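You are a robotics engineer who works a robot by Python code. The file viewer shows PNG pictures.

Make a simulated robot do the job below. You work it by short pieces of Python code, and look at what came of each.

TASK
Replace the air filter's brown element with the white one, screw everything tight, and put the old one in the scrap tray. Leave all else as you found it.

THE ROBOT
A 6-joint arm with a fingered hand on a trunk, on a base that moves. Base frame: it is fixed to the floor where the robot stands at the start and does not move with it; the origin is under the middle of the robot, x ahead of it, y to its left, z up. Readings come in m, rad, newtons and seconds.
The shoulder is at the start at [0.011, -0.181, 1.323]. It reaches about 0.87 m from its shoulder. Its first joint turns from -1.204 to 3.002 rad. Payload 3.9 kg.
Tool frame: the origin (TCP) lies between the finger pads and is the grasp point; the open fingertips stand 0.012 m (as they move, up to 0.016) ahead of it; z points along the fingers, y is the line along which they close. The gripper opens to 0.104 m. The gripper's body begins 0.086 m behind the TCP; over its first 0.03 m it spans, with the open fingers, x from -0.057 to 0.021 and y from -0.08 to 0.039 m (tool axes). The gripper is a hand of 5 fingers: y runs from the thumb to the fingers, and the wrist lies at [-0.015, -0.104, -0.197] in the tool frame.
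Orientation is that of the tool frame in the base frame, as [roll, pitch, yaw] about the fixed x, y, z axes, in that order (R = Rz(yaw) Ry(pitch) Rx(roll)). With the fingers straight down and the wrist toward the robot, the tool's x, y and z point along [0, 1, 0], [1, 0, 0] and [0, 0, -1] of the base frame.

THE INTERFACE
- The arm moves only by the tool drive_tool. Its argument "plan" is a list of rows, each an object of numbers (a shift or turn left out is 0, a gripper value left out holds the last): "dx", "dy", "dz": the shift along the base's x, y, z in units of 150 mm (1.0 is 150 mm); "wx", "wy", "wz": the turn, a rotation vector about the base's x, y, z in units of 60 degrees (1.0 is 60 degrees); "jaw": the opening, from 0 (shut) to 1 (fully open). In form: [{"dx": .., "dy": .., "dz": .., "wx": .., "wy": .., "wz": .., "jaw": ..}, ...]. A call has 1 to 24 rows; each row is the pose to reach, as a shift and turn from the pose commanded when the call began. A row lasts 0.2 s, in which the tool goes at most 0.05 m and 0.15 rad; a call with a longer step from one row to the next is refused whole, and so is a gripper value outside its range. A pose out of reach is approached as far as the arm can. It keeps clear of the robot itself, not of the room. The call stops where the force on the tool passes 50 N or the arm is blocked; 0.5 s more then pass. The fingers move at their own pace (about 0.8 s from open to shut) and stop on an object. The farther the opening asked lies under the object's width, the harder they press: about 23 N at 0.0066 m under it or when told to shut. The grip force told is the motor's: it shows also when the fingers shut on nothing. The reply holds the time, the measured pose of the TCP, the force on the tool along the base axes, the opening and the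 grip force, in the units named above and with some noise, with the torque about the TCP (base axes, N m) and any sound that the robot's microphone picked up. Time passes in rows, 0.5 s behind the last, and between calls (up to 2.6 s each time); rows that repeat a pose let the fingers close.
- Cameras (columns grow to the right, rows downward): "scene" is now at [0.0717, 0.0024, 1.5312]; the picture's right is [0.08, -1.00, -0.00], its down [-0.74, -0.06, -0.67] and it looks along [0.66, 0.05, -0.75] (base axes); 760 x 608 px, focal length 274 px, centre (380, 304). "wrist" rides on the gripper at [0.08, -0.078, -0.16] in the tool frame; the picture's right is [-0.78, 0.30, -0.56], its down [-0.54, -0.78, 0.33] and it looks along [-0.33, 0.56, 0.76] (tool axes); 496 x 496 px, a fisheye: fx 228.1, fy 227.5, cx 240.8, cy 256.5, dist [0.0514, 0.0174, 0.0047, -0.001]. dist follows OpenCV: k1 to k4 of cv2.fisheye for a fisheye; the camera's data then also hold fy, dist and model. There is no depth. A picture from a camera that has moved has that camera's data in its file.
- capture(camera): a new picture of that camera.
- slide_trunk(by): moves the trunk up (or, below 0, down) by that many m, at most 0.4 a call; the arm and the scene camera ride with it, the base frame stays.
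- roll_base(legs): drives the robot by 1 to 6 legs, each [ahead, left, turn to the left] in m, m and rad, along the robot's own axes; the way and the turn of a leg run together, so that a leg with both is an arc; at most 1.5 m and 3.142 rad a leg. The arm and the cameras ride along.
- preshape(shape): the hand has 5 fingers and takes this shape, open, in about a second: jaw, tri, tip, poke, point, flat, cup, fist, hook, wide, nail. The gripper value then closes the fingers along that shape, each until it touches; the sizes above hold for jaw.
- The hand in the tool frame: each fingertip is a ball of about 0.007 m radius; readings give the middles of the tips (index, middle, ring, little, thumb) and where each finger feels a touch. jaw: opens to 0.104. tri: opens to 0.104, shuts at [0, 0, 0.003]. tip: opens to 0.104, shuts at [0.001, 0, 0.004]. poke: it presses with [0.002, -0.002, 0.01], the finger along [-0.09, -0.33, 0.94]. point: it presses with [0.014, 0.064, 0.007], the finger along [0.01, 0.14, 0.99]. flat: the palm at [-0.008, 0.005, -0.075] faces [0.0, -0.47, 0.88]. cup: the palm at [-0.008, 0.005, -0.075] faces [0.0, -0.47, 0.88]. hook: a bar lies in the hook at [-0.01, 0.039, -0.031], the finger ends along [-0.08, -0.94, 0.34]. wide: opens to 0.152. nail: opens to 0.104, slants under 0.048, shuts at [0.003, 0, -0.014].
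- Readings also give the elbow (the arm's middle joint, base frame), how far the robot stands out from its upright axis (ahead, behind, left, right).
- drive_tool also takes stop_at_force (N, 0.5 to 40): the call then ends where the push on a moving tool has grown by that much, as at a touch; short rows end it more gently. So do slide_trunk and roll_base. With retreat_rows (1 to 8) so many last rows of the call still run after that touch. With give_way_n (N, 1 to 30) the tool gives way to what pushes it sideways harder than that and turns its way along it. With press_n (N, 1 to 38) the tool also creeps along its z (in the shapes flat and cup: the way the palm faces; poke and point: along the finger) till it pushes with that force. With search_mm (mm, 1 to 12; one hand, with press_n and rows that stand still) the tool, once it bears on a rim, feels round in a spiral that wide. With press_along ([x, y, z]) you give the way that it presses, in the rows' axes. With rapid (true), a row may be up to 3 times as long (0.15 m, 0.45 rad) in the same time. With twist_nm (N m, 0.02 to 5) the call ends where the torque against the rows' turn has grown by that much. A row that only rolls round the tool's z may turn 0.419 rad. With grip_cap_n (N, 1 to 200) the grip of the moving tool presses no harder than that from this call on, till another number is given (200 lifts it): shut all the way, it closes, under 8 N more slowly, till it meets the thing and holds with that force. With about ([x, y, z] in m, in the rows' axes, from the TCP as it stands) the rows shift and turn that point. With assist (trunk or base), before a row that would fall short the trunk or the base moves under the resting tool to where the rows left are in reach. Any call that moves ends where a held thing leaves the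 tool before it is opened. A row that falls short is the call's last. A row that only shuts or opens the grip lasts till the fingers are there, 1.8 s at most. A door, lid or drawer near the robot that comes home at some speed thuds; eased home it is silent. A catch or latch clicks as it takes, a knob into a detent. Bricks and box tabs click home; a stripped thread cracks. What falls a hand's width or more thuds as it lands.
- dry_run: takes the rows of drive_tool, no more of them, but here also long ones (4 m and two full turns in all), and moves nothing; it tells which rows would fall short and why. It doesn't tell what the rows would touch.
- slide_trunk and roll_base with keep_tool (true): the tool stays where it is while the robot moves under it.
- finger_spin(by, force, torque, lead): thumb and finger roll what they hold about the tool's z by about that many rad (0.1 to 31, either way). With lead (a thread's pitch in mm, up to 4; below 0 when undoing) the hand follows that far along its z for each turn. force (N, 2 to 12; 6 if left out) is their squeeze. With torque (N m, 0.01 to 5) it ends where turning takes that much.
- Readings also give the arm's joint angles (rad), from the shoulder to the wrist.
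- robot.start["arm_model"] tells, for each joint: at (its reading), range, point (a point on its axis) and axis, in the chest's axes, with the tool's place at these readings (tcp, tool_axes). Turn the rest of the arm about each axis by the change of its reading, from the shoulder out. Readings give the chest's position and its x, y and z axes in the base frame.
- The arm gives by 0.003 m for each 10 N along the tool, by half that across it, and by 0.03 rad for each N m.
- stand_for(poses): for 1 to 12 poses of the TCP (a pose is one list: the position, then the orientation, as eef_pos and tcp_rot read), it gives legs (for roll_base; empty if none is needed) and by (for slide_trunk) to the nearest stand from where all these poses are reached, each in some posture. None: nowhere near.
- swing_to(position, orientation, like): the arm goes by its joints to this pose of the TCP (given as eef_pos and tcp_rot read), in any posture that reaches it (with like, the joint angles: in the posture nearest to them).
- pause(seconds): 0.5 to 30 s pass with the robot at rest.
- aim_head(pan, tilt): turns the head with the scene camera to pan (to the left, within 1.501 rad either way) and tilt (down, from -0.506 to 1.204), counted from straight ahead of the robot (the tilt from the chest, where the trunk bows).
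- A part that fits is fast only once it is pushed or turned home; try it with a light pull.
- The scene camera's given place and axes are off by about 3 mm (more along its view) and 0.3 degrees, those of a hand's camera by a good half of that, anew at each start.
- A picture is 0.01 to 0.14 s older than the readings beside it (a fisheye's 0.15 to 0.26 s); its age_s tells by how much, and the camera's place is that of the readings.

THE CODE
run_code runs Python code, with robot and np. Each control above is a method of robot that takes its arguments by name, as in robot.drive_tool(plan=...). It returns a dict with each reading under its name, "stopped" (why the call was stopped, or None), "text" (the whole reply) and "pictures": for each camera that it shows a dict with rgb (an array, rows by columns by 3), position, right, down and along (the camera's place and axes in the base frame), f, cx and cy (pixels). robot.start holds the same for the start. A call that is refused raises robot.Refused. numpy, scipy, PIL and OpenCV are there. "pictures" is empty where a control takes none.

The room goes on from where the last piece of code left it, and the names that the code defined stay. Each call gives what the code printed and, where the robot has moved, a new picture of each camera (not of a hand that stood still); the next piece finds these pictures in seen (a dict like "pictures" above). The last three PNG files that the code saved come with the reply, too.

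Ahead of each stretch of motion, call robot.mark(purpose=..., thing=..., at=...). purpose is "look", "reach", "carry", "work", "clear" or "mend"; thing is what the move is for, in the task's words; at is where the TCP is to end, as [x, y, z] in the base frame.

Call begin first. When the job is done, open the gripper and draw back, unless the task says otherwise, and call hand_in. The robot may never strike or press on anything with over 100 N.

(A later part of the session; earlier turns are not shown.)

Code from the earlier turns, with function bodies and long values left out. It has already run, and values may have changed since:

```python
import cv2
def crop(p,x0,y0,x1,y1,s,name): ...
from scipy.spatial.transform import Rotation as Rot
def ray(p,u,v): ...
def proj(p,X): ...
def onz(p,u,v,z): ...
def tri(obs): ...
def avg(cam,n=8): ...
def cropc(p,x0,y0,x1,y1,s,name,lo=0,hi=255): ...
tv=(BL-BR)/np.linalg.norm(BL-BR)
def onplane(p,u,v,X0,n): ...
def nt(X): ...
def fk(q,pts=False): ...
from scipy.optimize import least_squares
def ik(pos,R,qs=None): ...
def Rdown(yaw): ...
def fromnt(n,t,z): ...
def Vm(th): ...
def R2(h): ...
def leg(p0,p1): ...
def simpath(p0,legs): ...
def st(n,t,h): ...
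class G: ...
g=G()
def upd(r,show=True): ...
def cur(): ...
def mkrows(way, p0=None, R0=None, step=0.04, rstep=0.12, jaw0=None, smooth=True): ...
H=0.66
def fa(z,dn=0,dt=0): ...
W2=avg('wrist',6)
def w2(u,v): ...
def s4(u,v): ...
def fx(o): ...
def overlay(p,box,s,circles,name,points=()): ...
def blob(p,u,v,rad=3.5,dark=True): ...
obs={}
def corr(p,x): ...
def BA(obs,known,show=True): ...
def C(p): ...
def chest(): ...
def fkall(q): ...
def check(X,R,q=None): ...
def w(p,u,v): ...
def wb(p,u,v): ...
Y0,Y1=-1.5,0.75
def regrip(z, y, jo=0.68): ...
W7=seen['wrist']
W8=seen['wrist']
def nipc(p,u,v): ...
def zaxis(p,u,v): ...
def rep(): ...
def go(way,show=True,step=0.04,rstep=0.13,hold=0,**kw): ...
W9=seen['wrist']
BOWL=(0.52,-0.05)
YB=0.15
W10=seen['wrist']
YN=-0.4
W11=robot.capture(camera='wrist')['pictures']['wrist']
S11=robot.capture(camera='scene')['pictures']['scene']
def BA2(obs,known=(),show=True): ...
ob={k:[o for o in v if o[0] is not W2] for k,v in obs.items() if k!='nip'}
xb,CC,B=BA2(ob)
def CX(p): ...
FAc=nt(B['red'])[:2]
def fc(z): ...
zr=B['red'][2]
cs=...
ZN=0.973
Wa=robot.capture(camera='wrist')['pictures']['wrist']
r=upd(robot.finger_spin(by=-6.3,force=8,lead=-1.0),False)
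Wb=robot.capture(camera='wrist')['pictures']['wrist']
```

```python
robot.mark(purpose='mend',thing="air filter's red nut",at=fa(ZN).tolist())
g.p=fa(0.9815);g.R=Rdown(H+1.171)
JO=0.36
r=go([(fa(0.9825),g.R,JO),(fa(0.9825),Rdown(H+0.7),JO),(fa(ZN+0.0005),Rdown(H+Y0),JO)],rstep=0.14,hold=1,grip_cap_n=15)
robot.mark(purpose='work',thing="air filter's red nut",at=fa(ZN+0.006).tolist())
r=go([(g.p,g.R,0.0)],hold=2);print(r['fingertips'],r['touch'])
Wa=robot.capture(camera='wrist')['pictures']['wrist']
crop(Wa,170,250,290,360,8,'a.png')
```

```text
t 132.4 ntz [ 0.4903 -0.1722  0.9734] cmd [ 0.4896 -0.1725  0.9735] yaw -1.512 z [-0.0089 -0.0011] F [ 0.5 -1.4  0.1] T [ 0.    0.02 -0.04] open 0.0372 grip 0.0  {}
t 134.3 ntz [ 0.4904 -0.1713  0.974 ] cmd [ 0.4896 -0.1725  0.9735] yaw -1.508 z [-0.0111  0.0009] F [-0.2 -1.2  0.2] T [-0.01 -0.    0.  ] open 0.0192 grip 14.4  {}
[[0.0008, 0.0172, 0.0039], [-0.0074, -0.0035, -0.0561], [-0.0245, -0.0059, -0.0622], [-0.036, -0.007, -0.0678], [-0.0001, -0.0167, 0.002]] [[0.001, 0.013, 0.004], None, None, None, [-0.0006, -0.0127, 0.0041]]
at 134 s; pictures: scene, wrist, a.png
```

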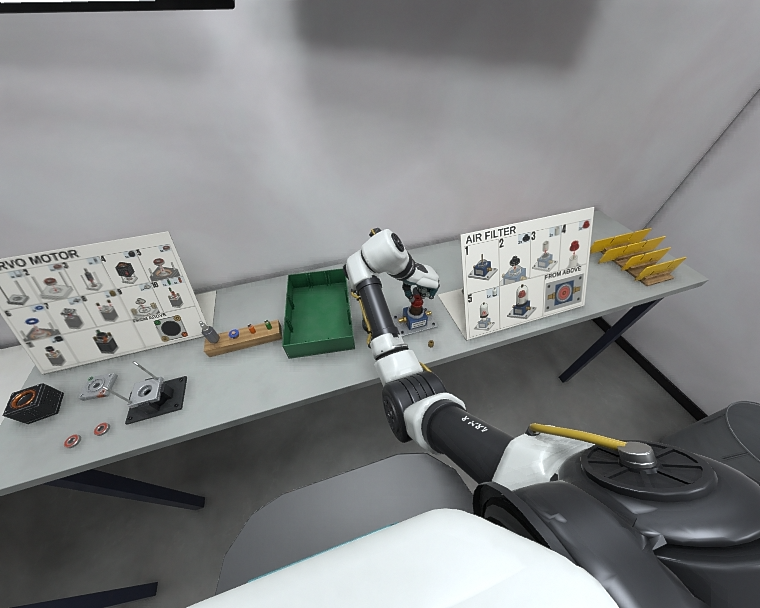

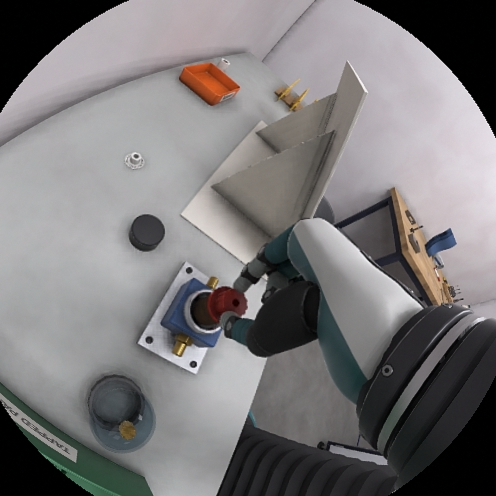

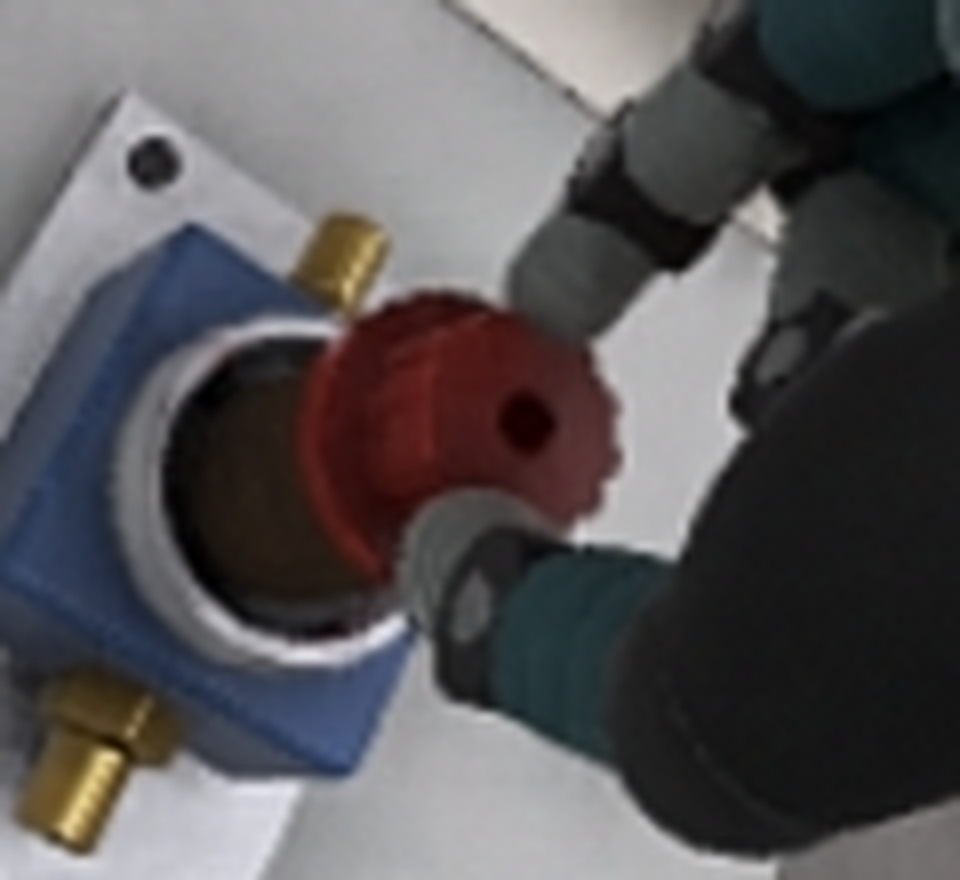

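```python
g.R=Rot.from_rotvec(0.008*tv+np.array([0,0,-0.01])).as_matrix()@g.R; g.p=fromnt(0.4900,-0.1725,0.9743)
FA=np.array([0.4899,-0.1726])
r=go([(fa(0.9743),Rdown(H+Y0+0.25))],rstep=0.13,twist_nm=0.5)
r=go([(fa(0.9743+0.0018),Rdown(H+Y1))],rstep=0.34,hold=2,twist_nm=0.5);print(r['fingertips'],r['touch'])
totn=2.25;zc=0.9735
for k in range(2):
    if r['stopped'] or r['mean force'][2]>-1.2: break
    r=regrip(zc,Y0,JO)
    r=go([(fa(zc+0.002),Rdown(H+Y1))],rstep=0.33,hold=2,twist_nm=0.5);print(r['touch'])
    totn+=2.25;zc+=0.0004
print(totn)
Wb=robot.capture(camera='wrist')['pictures']['wrist']
crop(Wb,170,250,290,360,8,'a.png')
```

```text
t 135.3 ntz [ 0.4907 -0.171   0.9739] cmd [ 0.4899 -0.1726  0.9743] yaw -1.247 z [-0.0036 -0.0018] F [-1.7 -2.5  1.8] T [ 0.01  0.01 -0.02] open 0.0188 grip 15.0  {}
t 137.2 ntz [ 0.4897 -0.17    0.9794] cmd [ 0.4899 -0.1726  0.9761] yaw 0.755 z [0.004 0.001] F [ 0.6 -0.1  4.5] T [-0.05  0.08 -0.02] open 0.017 grip 14.8  {}
[[0.0014, 0.0097, 0.0024], [-0.0076, -0.0018, -0.0583], [-0.0247, -0.004, -0.065], [-0.037, -0.0059, -0.07], [0.0008, -0.0125, 0.0013]] [[-0.0031, 0.01, 0.0092], None, None, None, [-0.0023, -0.0133, 0.0091]]
2.25
at 137 s; pictures: scene, wrist, a.png
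```

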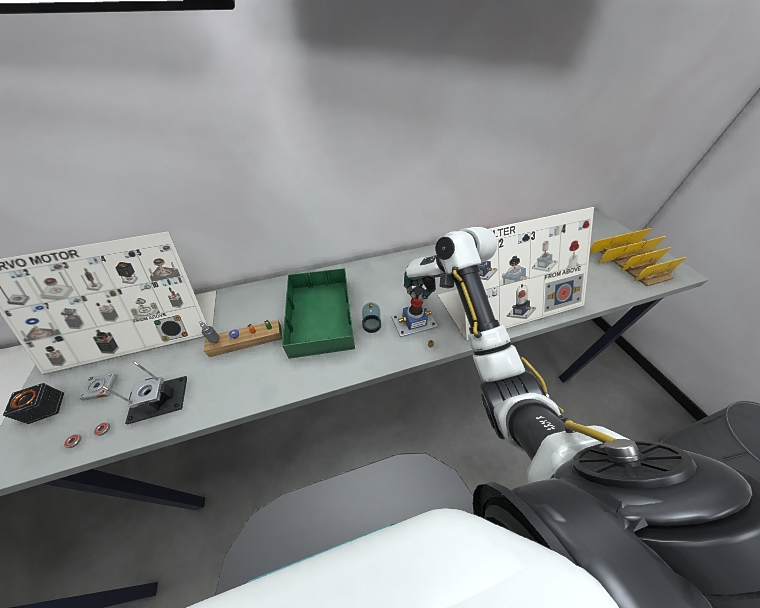

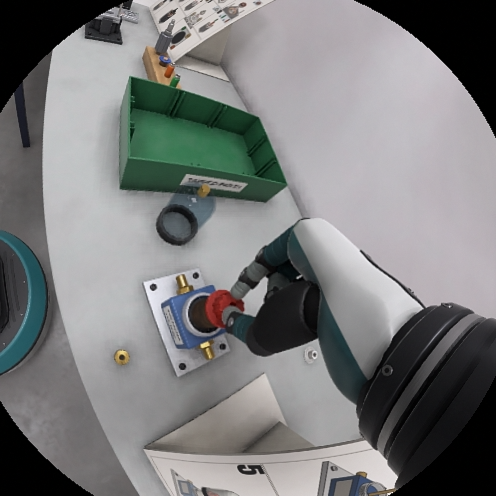

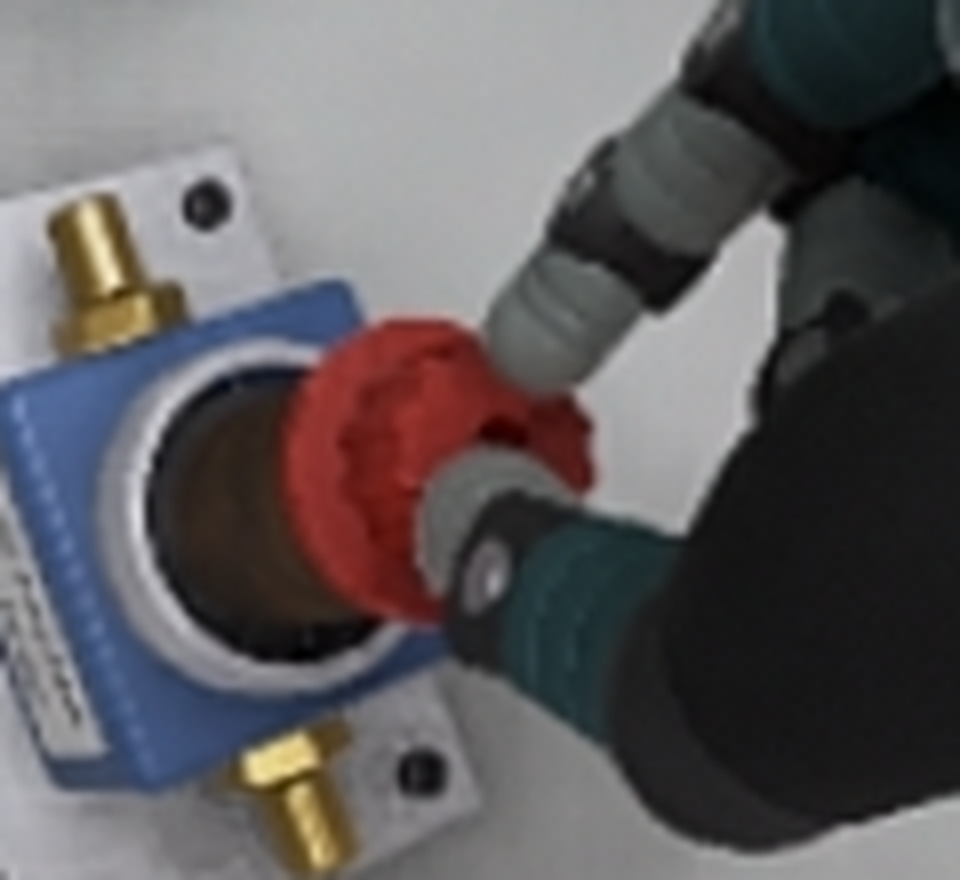

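```python
robot.mark(purpose='mend',thing="air filter's red nut",at=fa(0.968).tolist())
ZN=0.968;JO=0.38
r=go([(fa(0.978),g.R,JO),(fa(0.978),Rdown(H+Y1-0.33),JO),(fa(ZN),Rdown(H+Y0),JO)],rstep=0.14,show=False)
robot.mark(purpose='work',thing="air filter's red nut",at=fa(ZN+0.006).tolist())
r=go([(g.p,g.R,0.0)],hold=1);print(r['fingertips'],r['touch'])
Wa=robot.capture(camera='wrist')['pictures']['wrist']
crop(Wa,170,250,290,360,8,'a.png')
r=go([(fa(ZN+0.0015),Rdown(H+Y1))],rstep=0.33,hold=2,twist_nm=0.5);print(r['fingertips'],r['touch'])
totn+=2.25
Wb=robot.capture(camera='wrist')['pictures']['wrist']
crop(Wb,170,250,290,360,8,'b.png')
```

```text
t 143.2 ntz [ 0.4911 -0.1716  0.9676] cmd [ 0.4899 -0.1726  0.968 ] yaw -1.498 z [-0.0027 -0.0038] F [ 0.  -0.3  0.1] T [-0.01 -0.    0.03] open 0.0228 grip 14.8  {}
[[0.0002, 0.0179, 0.0034], [-0.0085, -0.004, -0.0538], [-0.0249, -0.0064, -0.0619], [-0.0356, -0.008, -0.0669], [-0.0003, -0.0164, 0.0019]] [[-0.0007, 0.0152, 0.0039], None, None, None, [0.0013, -0.0123, 0.0017]]
t 145.1 ntz [ 0.4901 -0.1716  0.9689] cmd [ 0.4899 -0.1726  0.9695] yaw 0.753 z [0.009  0.0015] F [-1.9 -1.8 -0.6] T [-0.03  0.01 -0.02] open 0.0221 grip 15.5  {}
[[-0.0003, 0.0171, 0.003], [-0.0083, -0.0032, -0.0592], [-0.025, -0.0046, -0.0663], [-0.0362, -0.0047, -0.0708], [0.001, -0.0173, 0.0025]] [[0.0, 0.0134, 0.0032], None, None, None, [0.0002, -0.0127, 0.0036]]
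at 145 s; pictures: scene, wrist, a.png, b.png
```

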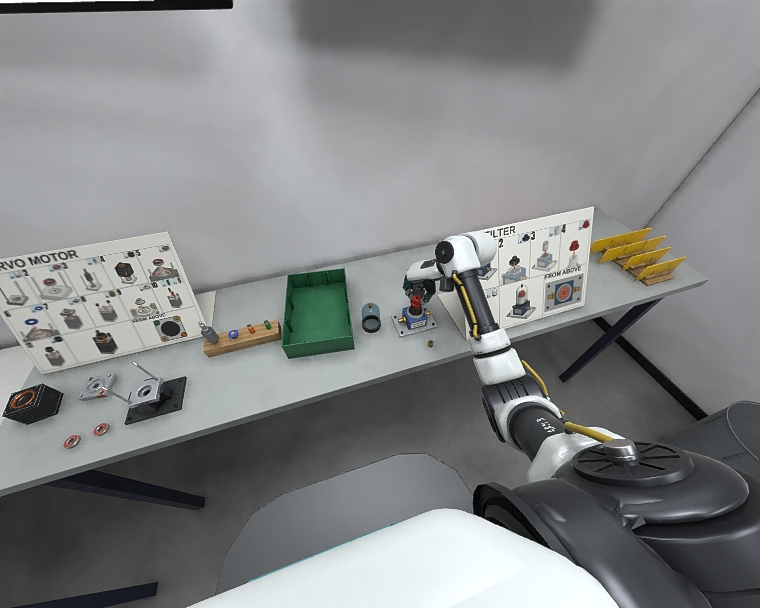

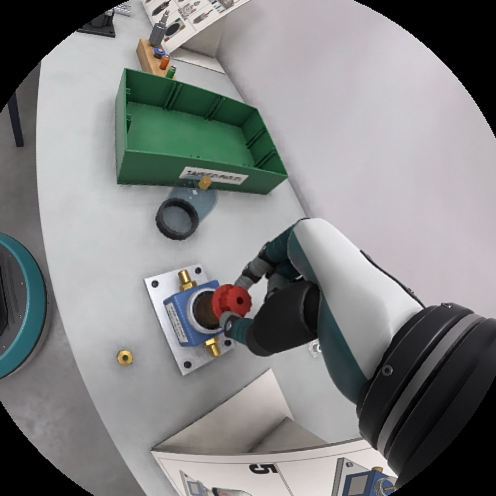

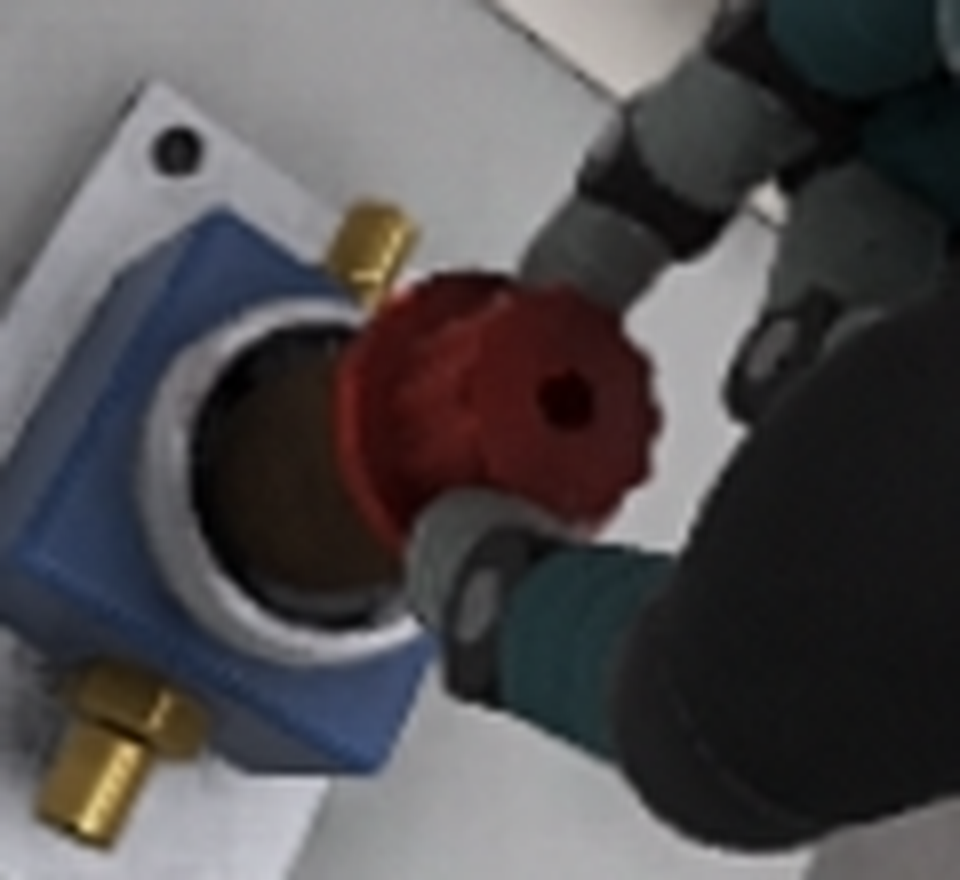

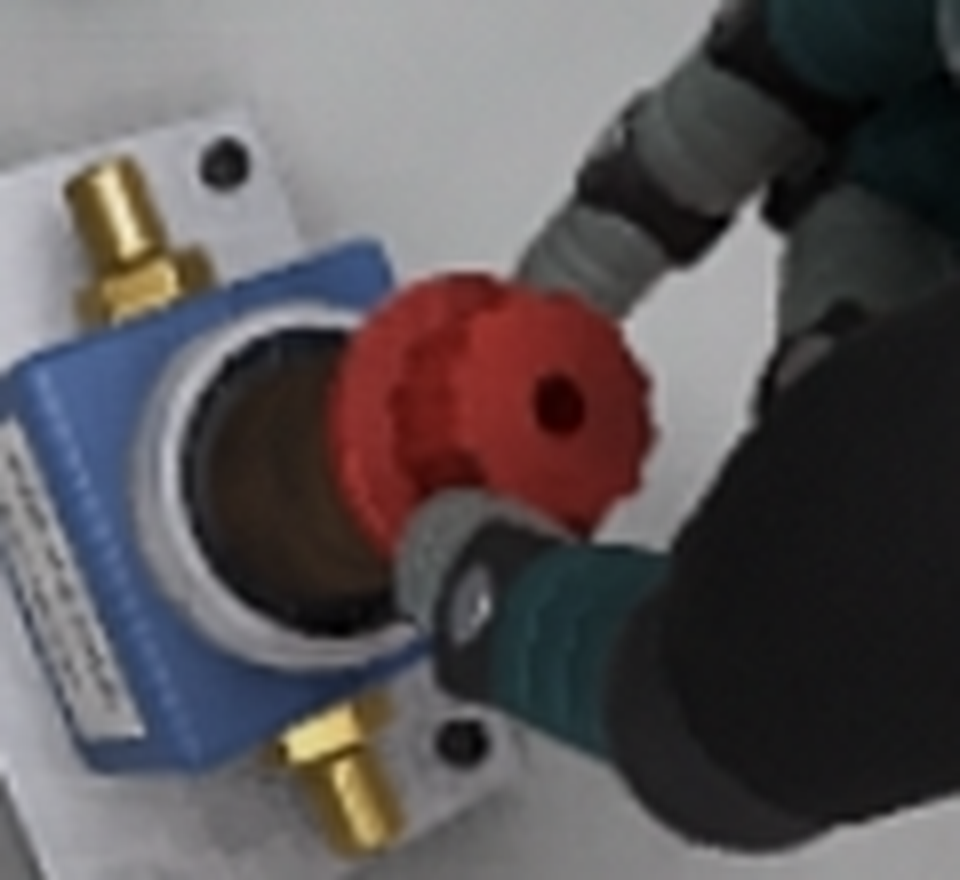

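```python
def hole(p,u=240,v=300):
    a=p['rgb'].astype(float)[...,0];sub=cv2.GaussianBlur(a,(0,0),1.5)[v-9:v+9,u-9:u+9];j,i=np.unravel_index(sub.argmin(),sub.shape)
    q=dict(p);q['rgb']=np.repeat(p['rgb'][...,:1],3,2)
    return np.round(blob(q,u-9+i,v-9+j,5.5),1)
def wpic(): return robot.capture(camera='wrist')['pictures']['wrist']
def spic(): return robot.capture(camera='scene')['pictures']['scene']
print(hole(Wa),hole(Wb))
r=go([(fa(g.p[2]+0.002),g.R)],step=0.001,hold=3);print(hole(wpic()))
zc=ZN+0.0004
for k in range(3):
    if r['stopped'] or r['mean force'][2]>-1.2: break
    r=regrip(zc,Y0,JO);h0=hole(wpic())
    r=go([(fa(zc+0.0005),Rdown(H+Y1)),(fa(zc+0.0027),Rdown(H+Y1))],rstep=0.33,hold=3,twist_nm=0.5);print(r['touch'],h0,hole(wpic()))
    totn+=2.25;zc+=0.0004
print(totn)
```

```text
[240.6 299.7] [239.5 300.2]
t 146.2 ntz [ 0.4902 -0.1717  0.9692] cmd [ 0.4899 -0.1726  0.9715] yaw 0.759 z [-0.0032  0.0025] F [-1.2 -3.  -2.9] T [-0.02  0.   -0.04] open 0.0221 grip 15.3  {}
[239.2 300.4]
t 153.1 ntz [ 0.4899 -0.1723  0.9684] cmd [ 0.4899 -0.1726  0.9711] yaw 0.758 z [0.0033 0.0032] F [-2.5 -1.7 -2.9] T [-0.03  0.01 -0.03] open 0.0216 grip 15.0  {}
[[0.0009, 0.0128, 0.0026], None, None, None, [-0.0005, -0.012, 0.0028]] [240.9 299.6] [240.3 301.1]
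t 160.9 ntz [ 0.4903 -0.1739  0.9698] cmd [ 0.4899 -0.1726  0.9715] yaw 0.753 z [ 0.0011 -0.0017] F [-1.7 -1.3 -2.6] T [-0.05  0.02 -0.01] open 0.0225 grip 15.6  {}
[[0.0002, 0.0134, 0.0035], None, None, None, [0.0017, -0.0114, 0.0028]] [239.4 300. ] [238.3 300.1]
t 167.4 ntz [ 0.4912 -0.1725  0.9706] cmd [ 0.4899 -0.1726  0.9719] yaw 0.750 z [0.0012 0.0025] F [-0.3  1.5 -2.8] T [ 0.01 -0.01  0.01] open 0.0188 grip 15.3  {}
[[0.0009, 0.0123, 0.0045], None, None, None, [0.0001, -0.012, 0.0029]] [239.7 301.1] [238.7 300.8]
11.25
at 167 s; pictures: scene, wrist
```

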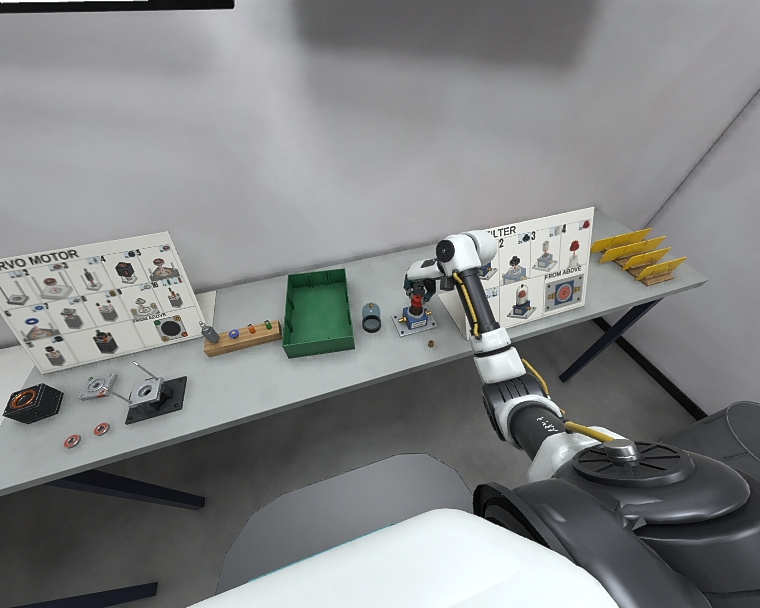

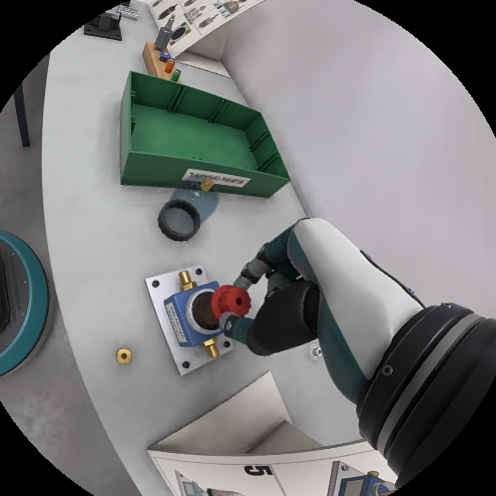

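```python
zc-=0.0005
for k in range(5):
    if r['stopped'] or r['mean force'][2]>-1.2: break
    r=regrip(zc,Y0,JO);h0=hole(wpic())
    r=go([(fa(zc+0.0005),Rdown(H+Y1)),(fa(zc+0.0027),Rdown(H+Y1))],rstep=0.33,hold=3,twist_nm=0.5);print(r['touch'],h0,hole(wpic()))
    totn+=2.25;zc+=0.00033
print(totn)
crop(wpic(),170,250,290,360,8,'b.png')
```

```text
t 174.5 ntz [ 0.4909 -0.1717  0.9696] cmd [ 0.4899 -0.1726  0.9718] yaw 0.754 z [0.0068 0.0009] F [ 2.7  0.2 -2.5] T [-0.01 -0.04  0.  ] open 0.0167 grip 14.6  {}
[[-0.0012, 0.0125, 0.0043], None, None, None, [0.0009, -0.0137, 0.0029]] [238.5 301.9] [238.4 301.6]
t 181.5 ntz [ 0.4899 -0.1713  0.9705] cmd [ 0.4899 -0.1726  0.9721] yaw 0.751 z [0.0033 0.0017] F [-0.  0. -4.] T [ 0.01 -0.01  0.  ] open 0.021 grip 15.0  {}
[[0.001, 0.0116, 0.0034], None, None, None, [0.0009, -0.0141, 0.0012]] [240.1 301.7] [240.  301.3]
t 188.5 ntz [ 0.4914 -0.1736  0.97  ] cmd [ 0.4899 -0.1726  0.9725] yaw 0.750 z [0.0063 0.0073] F [ 1.2 -1.9 -0.5] T [ 0.02 -0.    0.  ] open 0.0222 grip 14.9  {}
[[-0.0002, 0.0127, 0.0038], None, None, None, [0.0022, -0.0125, 0.0029]] [239.4 300.1] [239.  300.1]
18.0
at 189 s; pictures: scene, wrist, b.png
```

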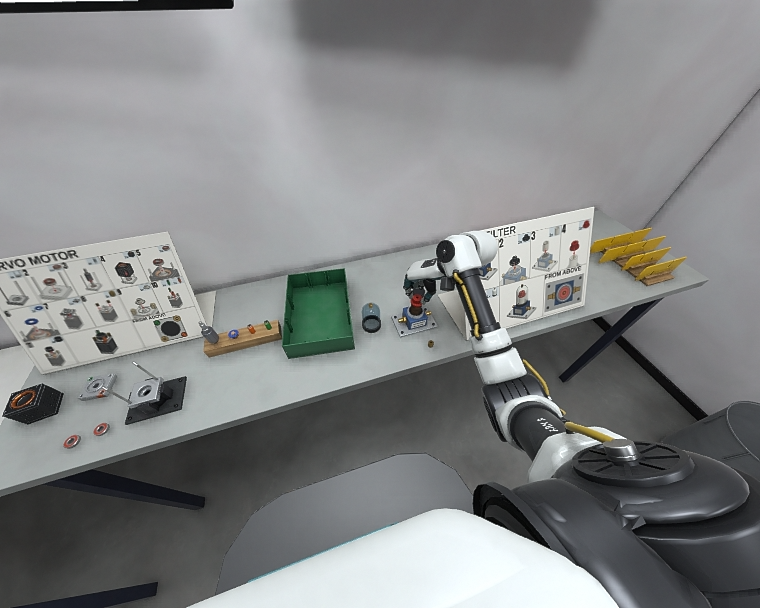

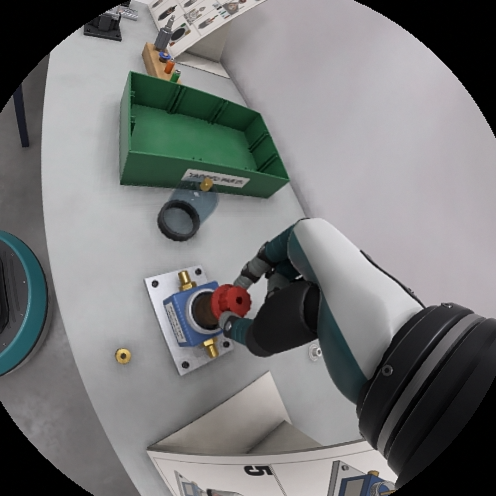

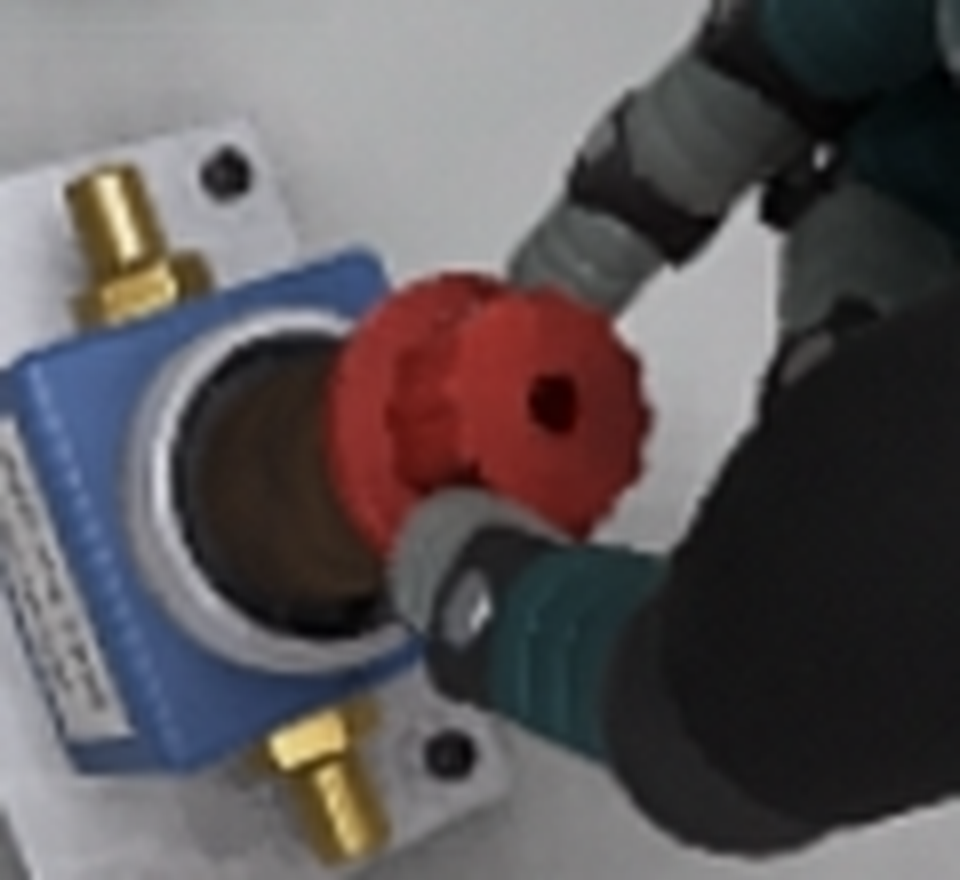

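```python
NUT=(0.415,-0.075)
robot.mark(purpose='carry',thing="air filter's red nut",at=fromnt(*NUT,0.882).tolist())
r=go([(fa(0.979),g.R,None,0.0015),(fa(0.992),g.R,None,0.005)],hold=1,stop_at_force=4.5)
Wn=wpic();print(hole(Wn),r['touch']);crop(Wn,170,250,290,360,8,'b.png');crop(spic(),395,275,445,340,14,'c.png')
```

```text
t 189.8 ntz [ 0.4914 -0.1732  0.9702] cmd [ 0.4899 -0.1726  0.9725] yaw 0.750 z [0.0077 0.0058] F [-0.1 -1.9 -2.5] T [-0.06 -0.04 -0.09] open 0.0215 grip 14.9 STOP: stopped in row 4: the force on the tool changed by as much as was asked; the commanded pose now lies on the row's line, as far along as the tool got {}
[239.  300.5] [[0.0008, 0.0131, 0.0046], None, None, None, [0.0013, -0.0133, 0.0022]]
at 190 s; pictures: scene, wrist, b.png, c.png
```

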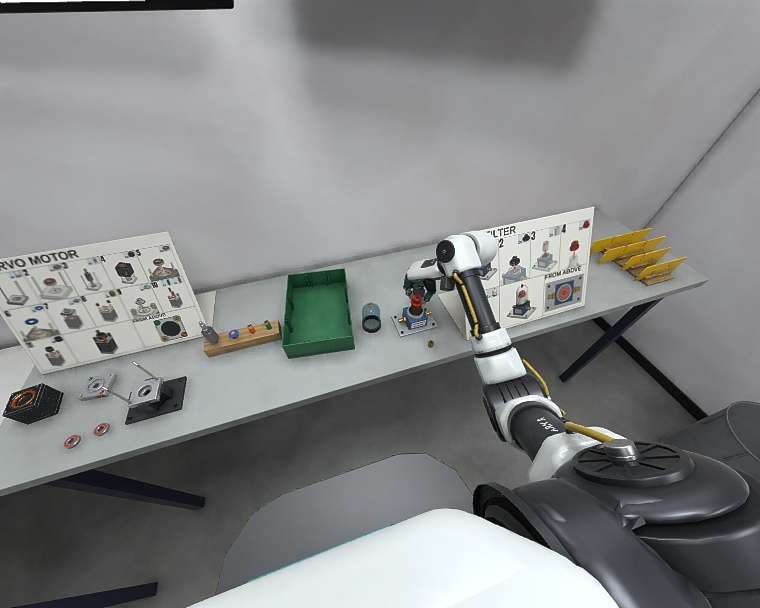

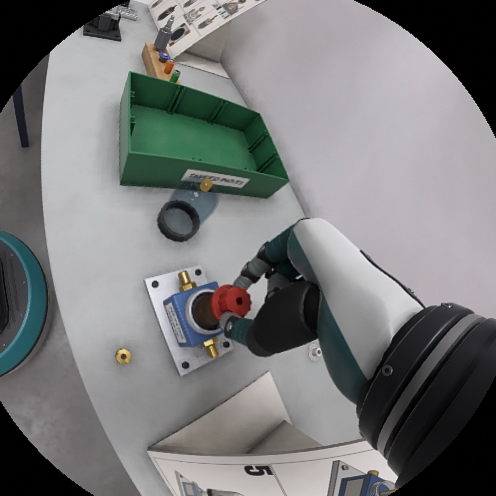

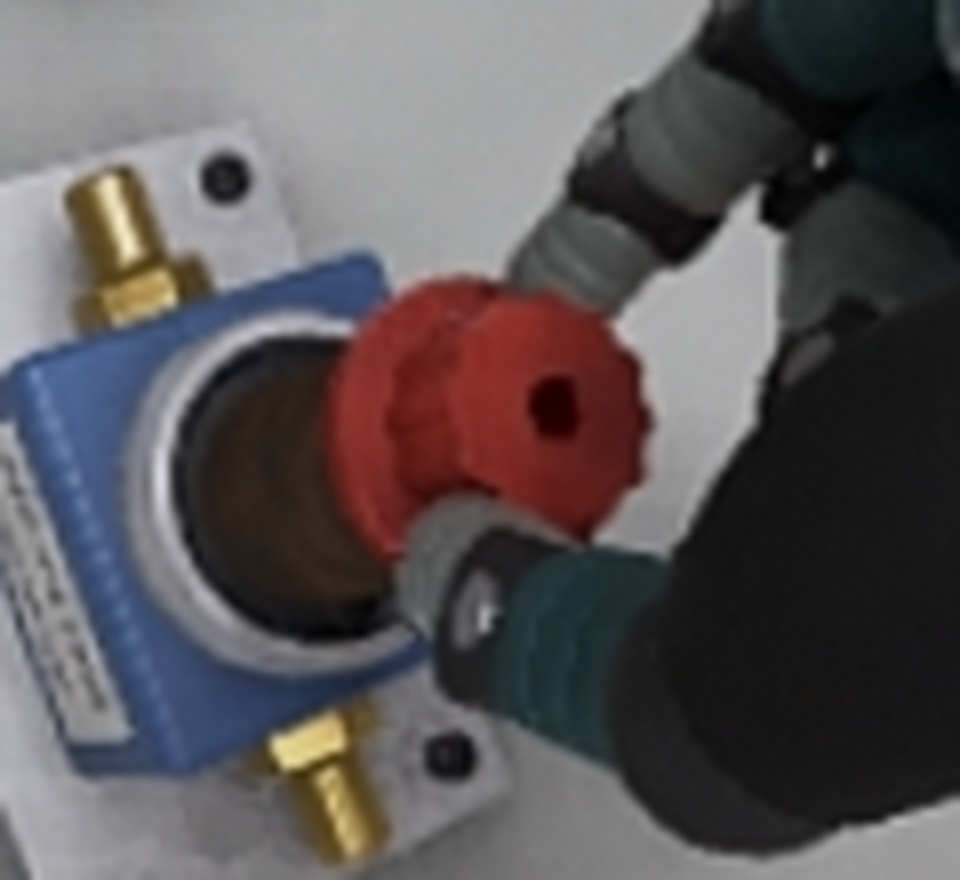

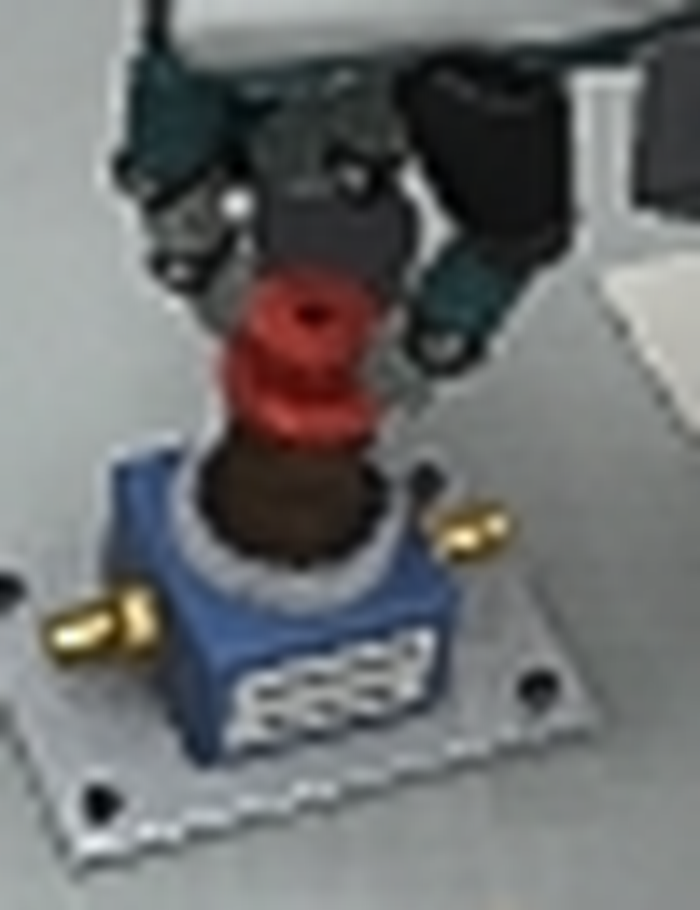

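```python
def refine(p,keys=('bBL','bFL','bFR','bBR'),show=False):
    q=C(p);ms=[]
    for k in keys:
        uv=proj(q,B[k])[0];b=np.array(blob(p,*uv,5));a=p['rgb'].astype(float).mean(2)
        yy,xx=np.mgrid[-8:9,-8:9];ring=a[int(b[1])+yy,int(b[0])+xx][(np.hypot(xx,yy)>5)&(np.hypot(xx,yy)<6.5)]
        if np.linalg.norm(b-uv)<3.5 and np.percentile(ring,15)>95 and a[int(round(b[1])),int(round(b[0]))]<90: ms.append((B[k],b))
    def f(x): return np.concatenate([x/np.array([.001]*3+[.0025]*3)]+[(proj(corr(q,x),X)[0]-b)/0.3 for X,b in ms])
    s=least_squares(f,np.zeros(6),x_scale=.001)
    if show: print(len(ms),s.x*1000)
    return corr(q,s.x)
def zax(q,u,v):
    o,d=ray(q,u,v);A=fc(0);s=((A-o)[:2]@d[:2])/(d[:2]@d[:2]);X=o+s*d
    e=(A-o)[:2];return round(float(X[2]),4),round(float((d[0]*e[1]-d[1]*e[0])/np.linalg.norm(d[:2])),4)
def nutz(p): return zax(refine(p),*hole(p))
print(zax(refine(W9),100+529/4-.5,150+619/4-.5),nutz(Wb),nutz(Wn))
robot.mark(purpose='work',thing="air filter's red nut",at=fa(0.974).tolist())
g.p=fa(0.973)
for k in range(4):
    r=regrip(zc,Y0,JO);h0=hole(wpic())
    r=go([(fa(zc+0.0005),Rdown(H+Y1)),(fa(zc+0.0033),Rdown(H+Y1))],rstep=0.33,hold=3,twist_nm=0.5);Wn=wpic();print(h0,hole(Wn),nutz(Wn))
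    totn+=2.25;zc+=0.00033
    if r['stopped'] or r['mean force'][2]>-1.0: break
print(totn)
```

```text
(0.9737, 0.0005) (0.9751, 0.0004) (0.9773, 0.0002)
t 195.7 ntz [ 0.491  -0.1728  0.97  ] cmd [ 0.4899 -0.1726  0.9734] yaw 0.752 z [0.0027 0.0039] F [ 2.8  0.4 -2.3] T [ 0.08 -0.04 -0.01] open 0.019 grip 15.1  {}
[240.2 301.3] [238.7 301.2] (0.9772, 0.0001)
t 202.4 ntz [ 0.4898 -0.1714  0.9723] cmd [ 0.4899 -0.1726  0.9737] yaw 0.753 z [-0.0001  0.0054] F [ 1.5 -0.8 -0.4] T [ 0.01 -0.02 -0.01] open 0.0196 grip 9.7  {}
[239.9 301.3] [239.3 301. ] (0.9777, -0.0002)
22.5
at 202 s; pictures: scene, wrist
```

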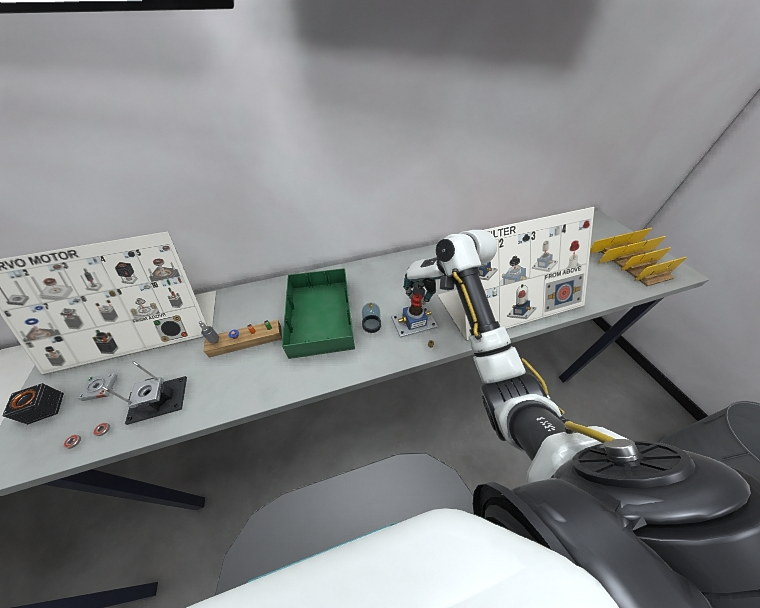

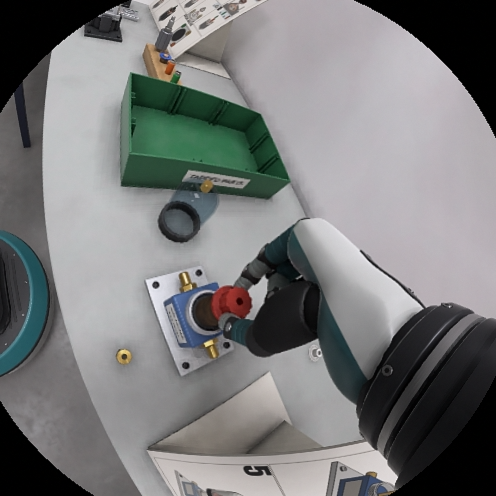

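```python
r=go([(fa(0.980),g.R,None,0.0015),(fa(0.992),g.R,None,0.005)],hold=1,stop_at_force=3.5)
Wn=wpic();print(r['touch']);crop(Wn,170,250,290,360,8,'b.png')
```

```text
t 204.4 ntz [ 0.4894 -0.1714  0.9898] cmd [ 0.4899 -0.1726  0.992 ] yaw 0.753 z [-0.0001  0.0054] F [-0.2 -0.3  0.6] T [-0.   -0.02  0.  ] open 0.0201 grip 15.1  {}
[[0.0003, 0.0131, 0.0049], None, None, None, [0.0027, -0.0138, 0.0031]]
at 204 s; pictures: scene, wrist, b.png
```

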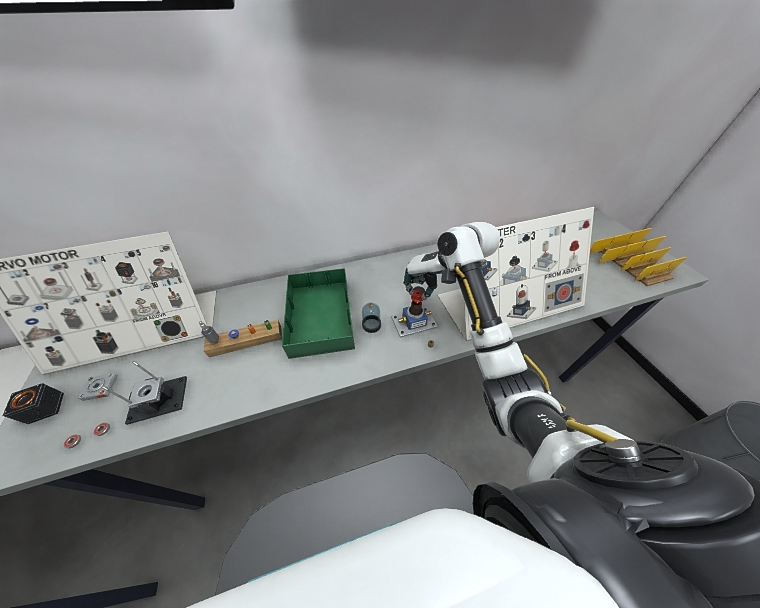

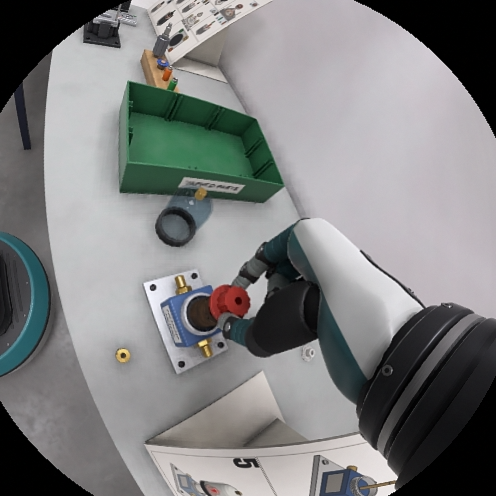

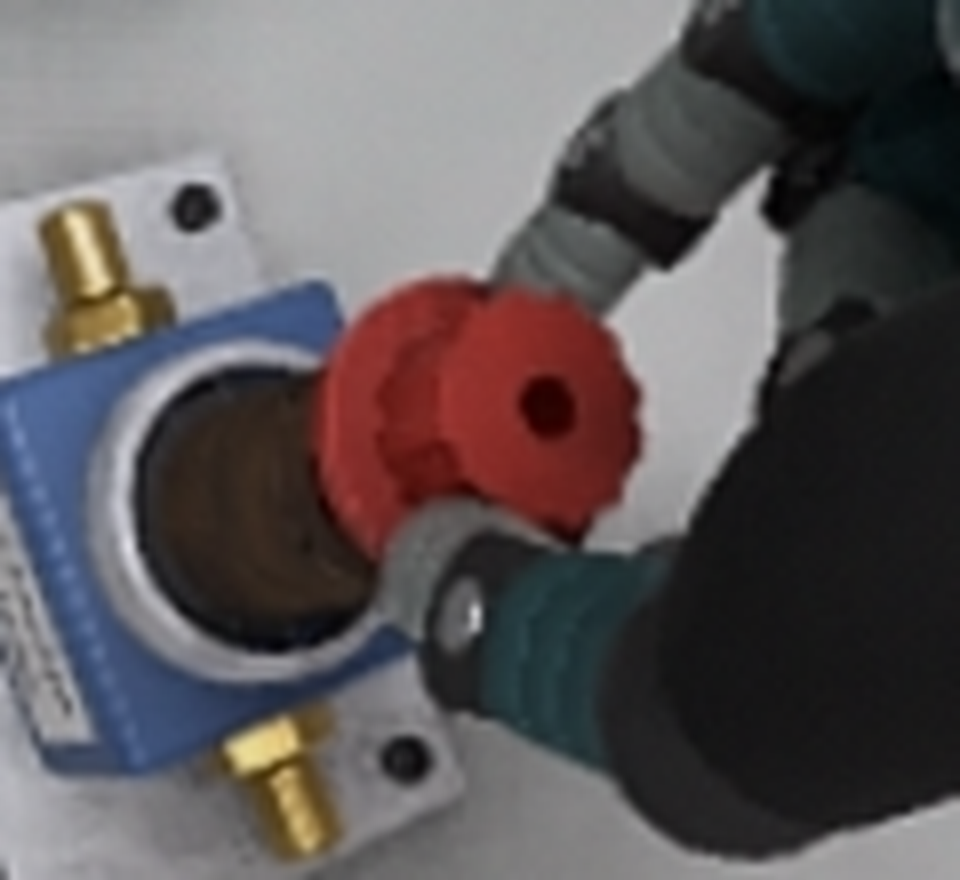

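```python
NUT=(0.405,-0.068);YNUT=0.15
robot.mark(purpose='carry',thing="air filter's red nut",at=fromnt(*NUT,0.882).tolist())
r=go([(fa(1.005),g.R),(fromnt(0.45,-0.13,1.005),Rdown(H+0.45)),(fromnt(*NUT,0.96),Rdown(H+YNUT)),(fromnt(*NUT,0.905),Rdown(H+YNUT),None,0.02)],step=0.03,rstep=0.12)
r=go([(fromnt(*NUT,0.872),Rdown(H+YNUT))],step=0.0025,stop_at_force=2.5)
W12=wpic();crop(W12,170,250,290,360,8,'a.png');crop(spic(),345,270,445,360,10,'b.png');print(r['touch'])
```

```text
t 206.9 ntz [ 0.4076 -0.0697  0.9617] cmd [ 0.405 -0.068  0.905] yaw 0.166 z [0.003  0.0036] F [-0.1 -0.5  0.5] T [-0.   -0.02  0.02] open 0.02 grip 15.1  {'out of reach, approached as far as the arm can': "row 7 (row 7: the arm would meet the robot's body; short by 0.004 m and 0.017 rad)"}
t 208.3 ntz [ 0.4072 -0.0712  0.9608] cmd [ 0.405 -0.068  0.872] yaw 0.165 z [0.0031 0.0035] F [-0.5  0.2 -0.1] T [ 0.   -0.03  0.  ] open 0.0201 grip 15.5  {'out of reach, approached as far as the arm can': "row 2 (row 2: the arm would meet the robot's body; short by 0.005 m and 0.0 rad)"}
[[0.0022, 0.0116, 0.0037], None, None, None, [0.0044, -0.014, 0.0031]]
at 208 s; pictures: scene, wrist, a.png, b.png
```

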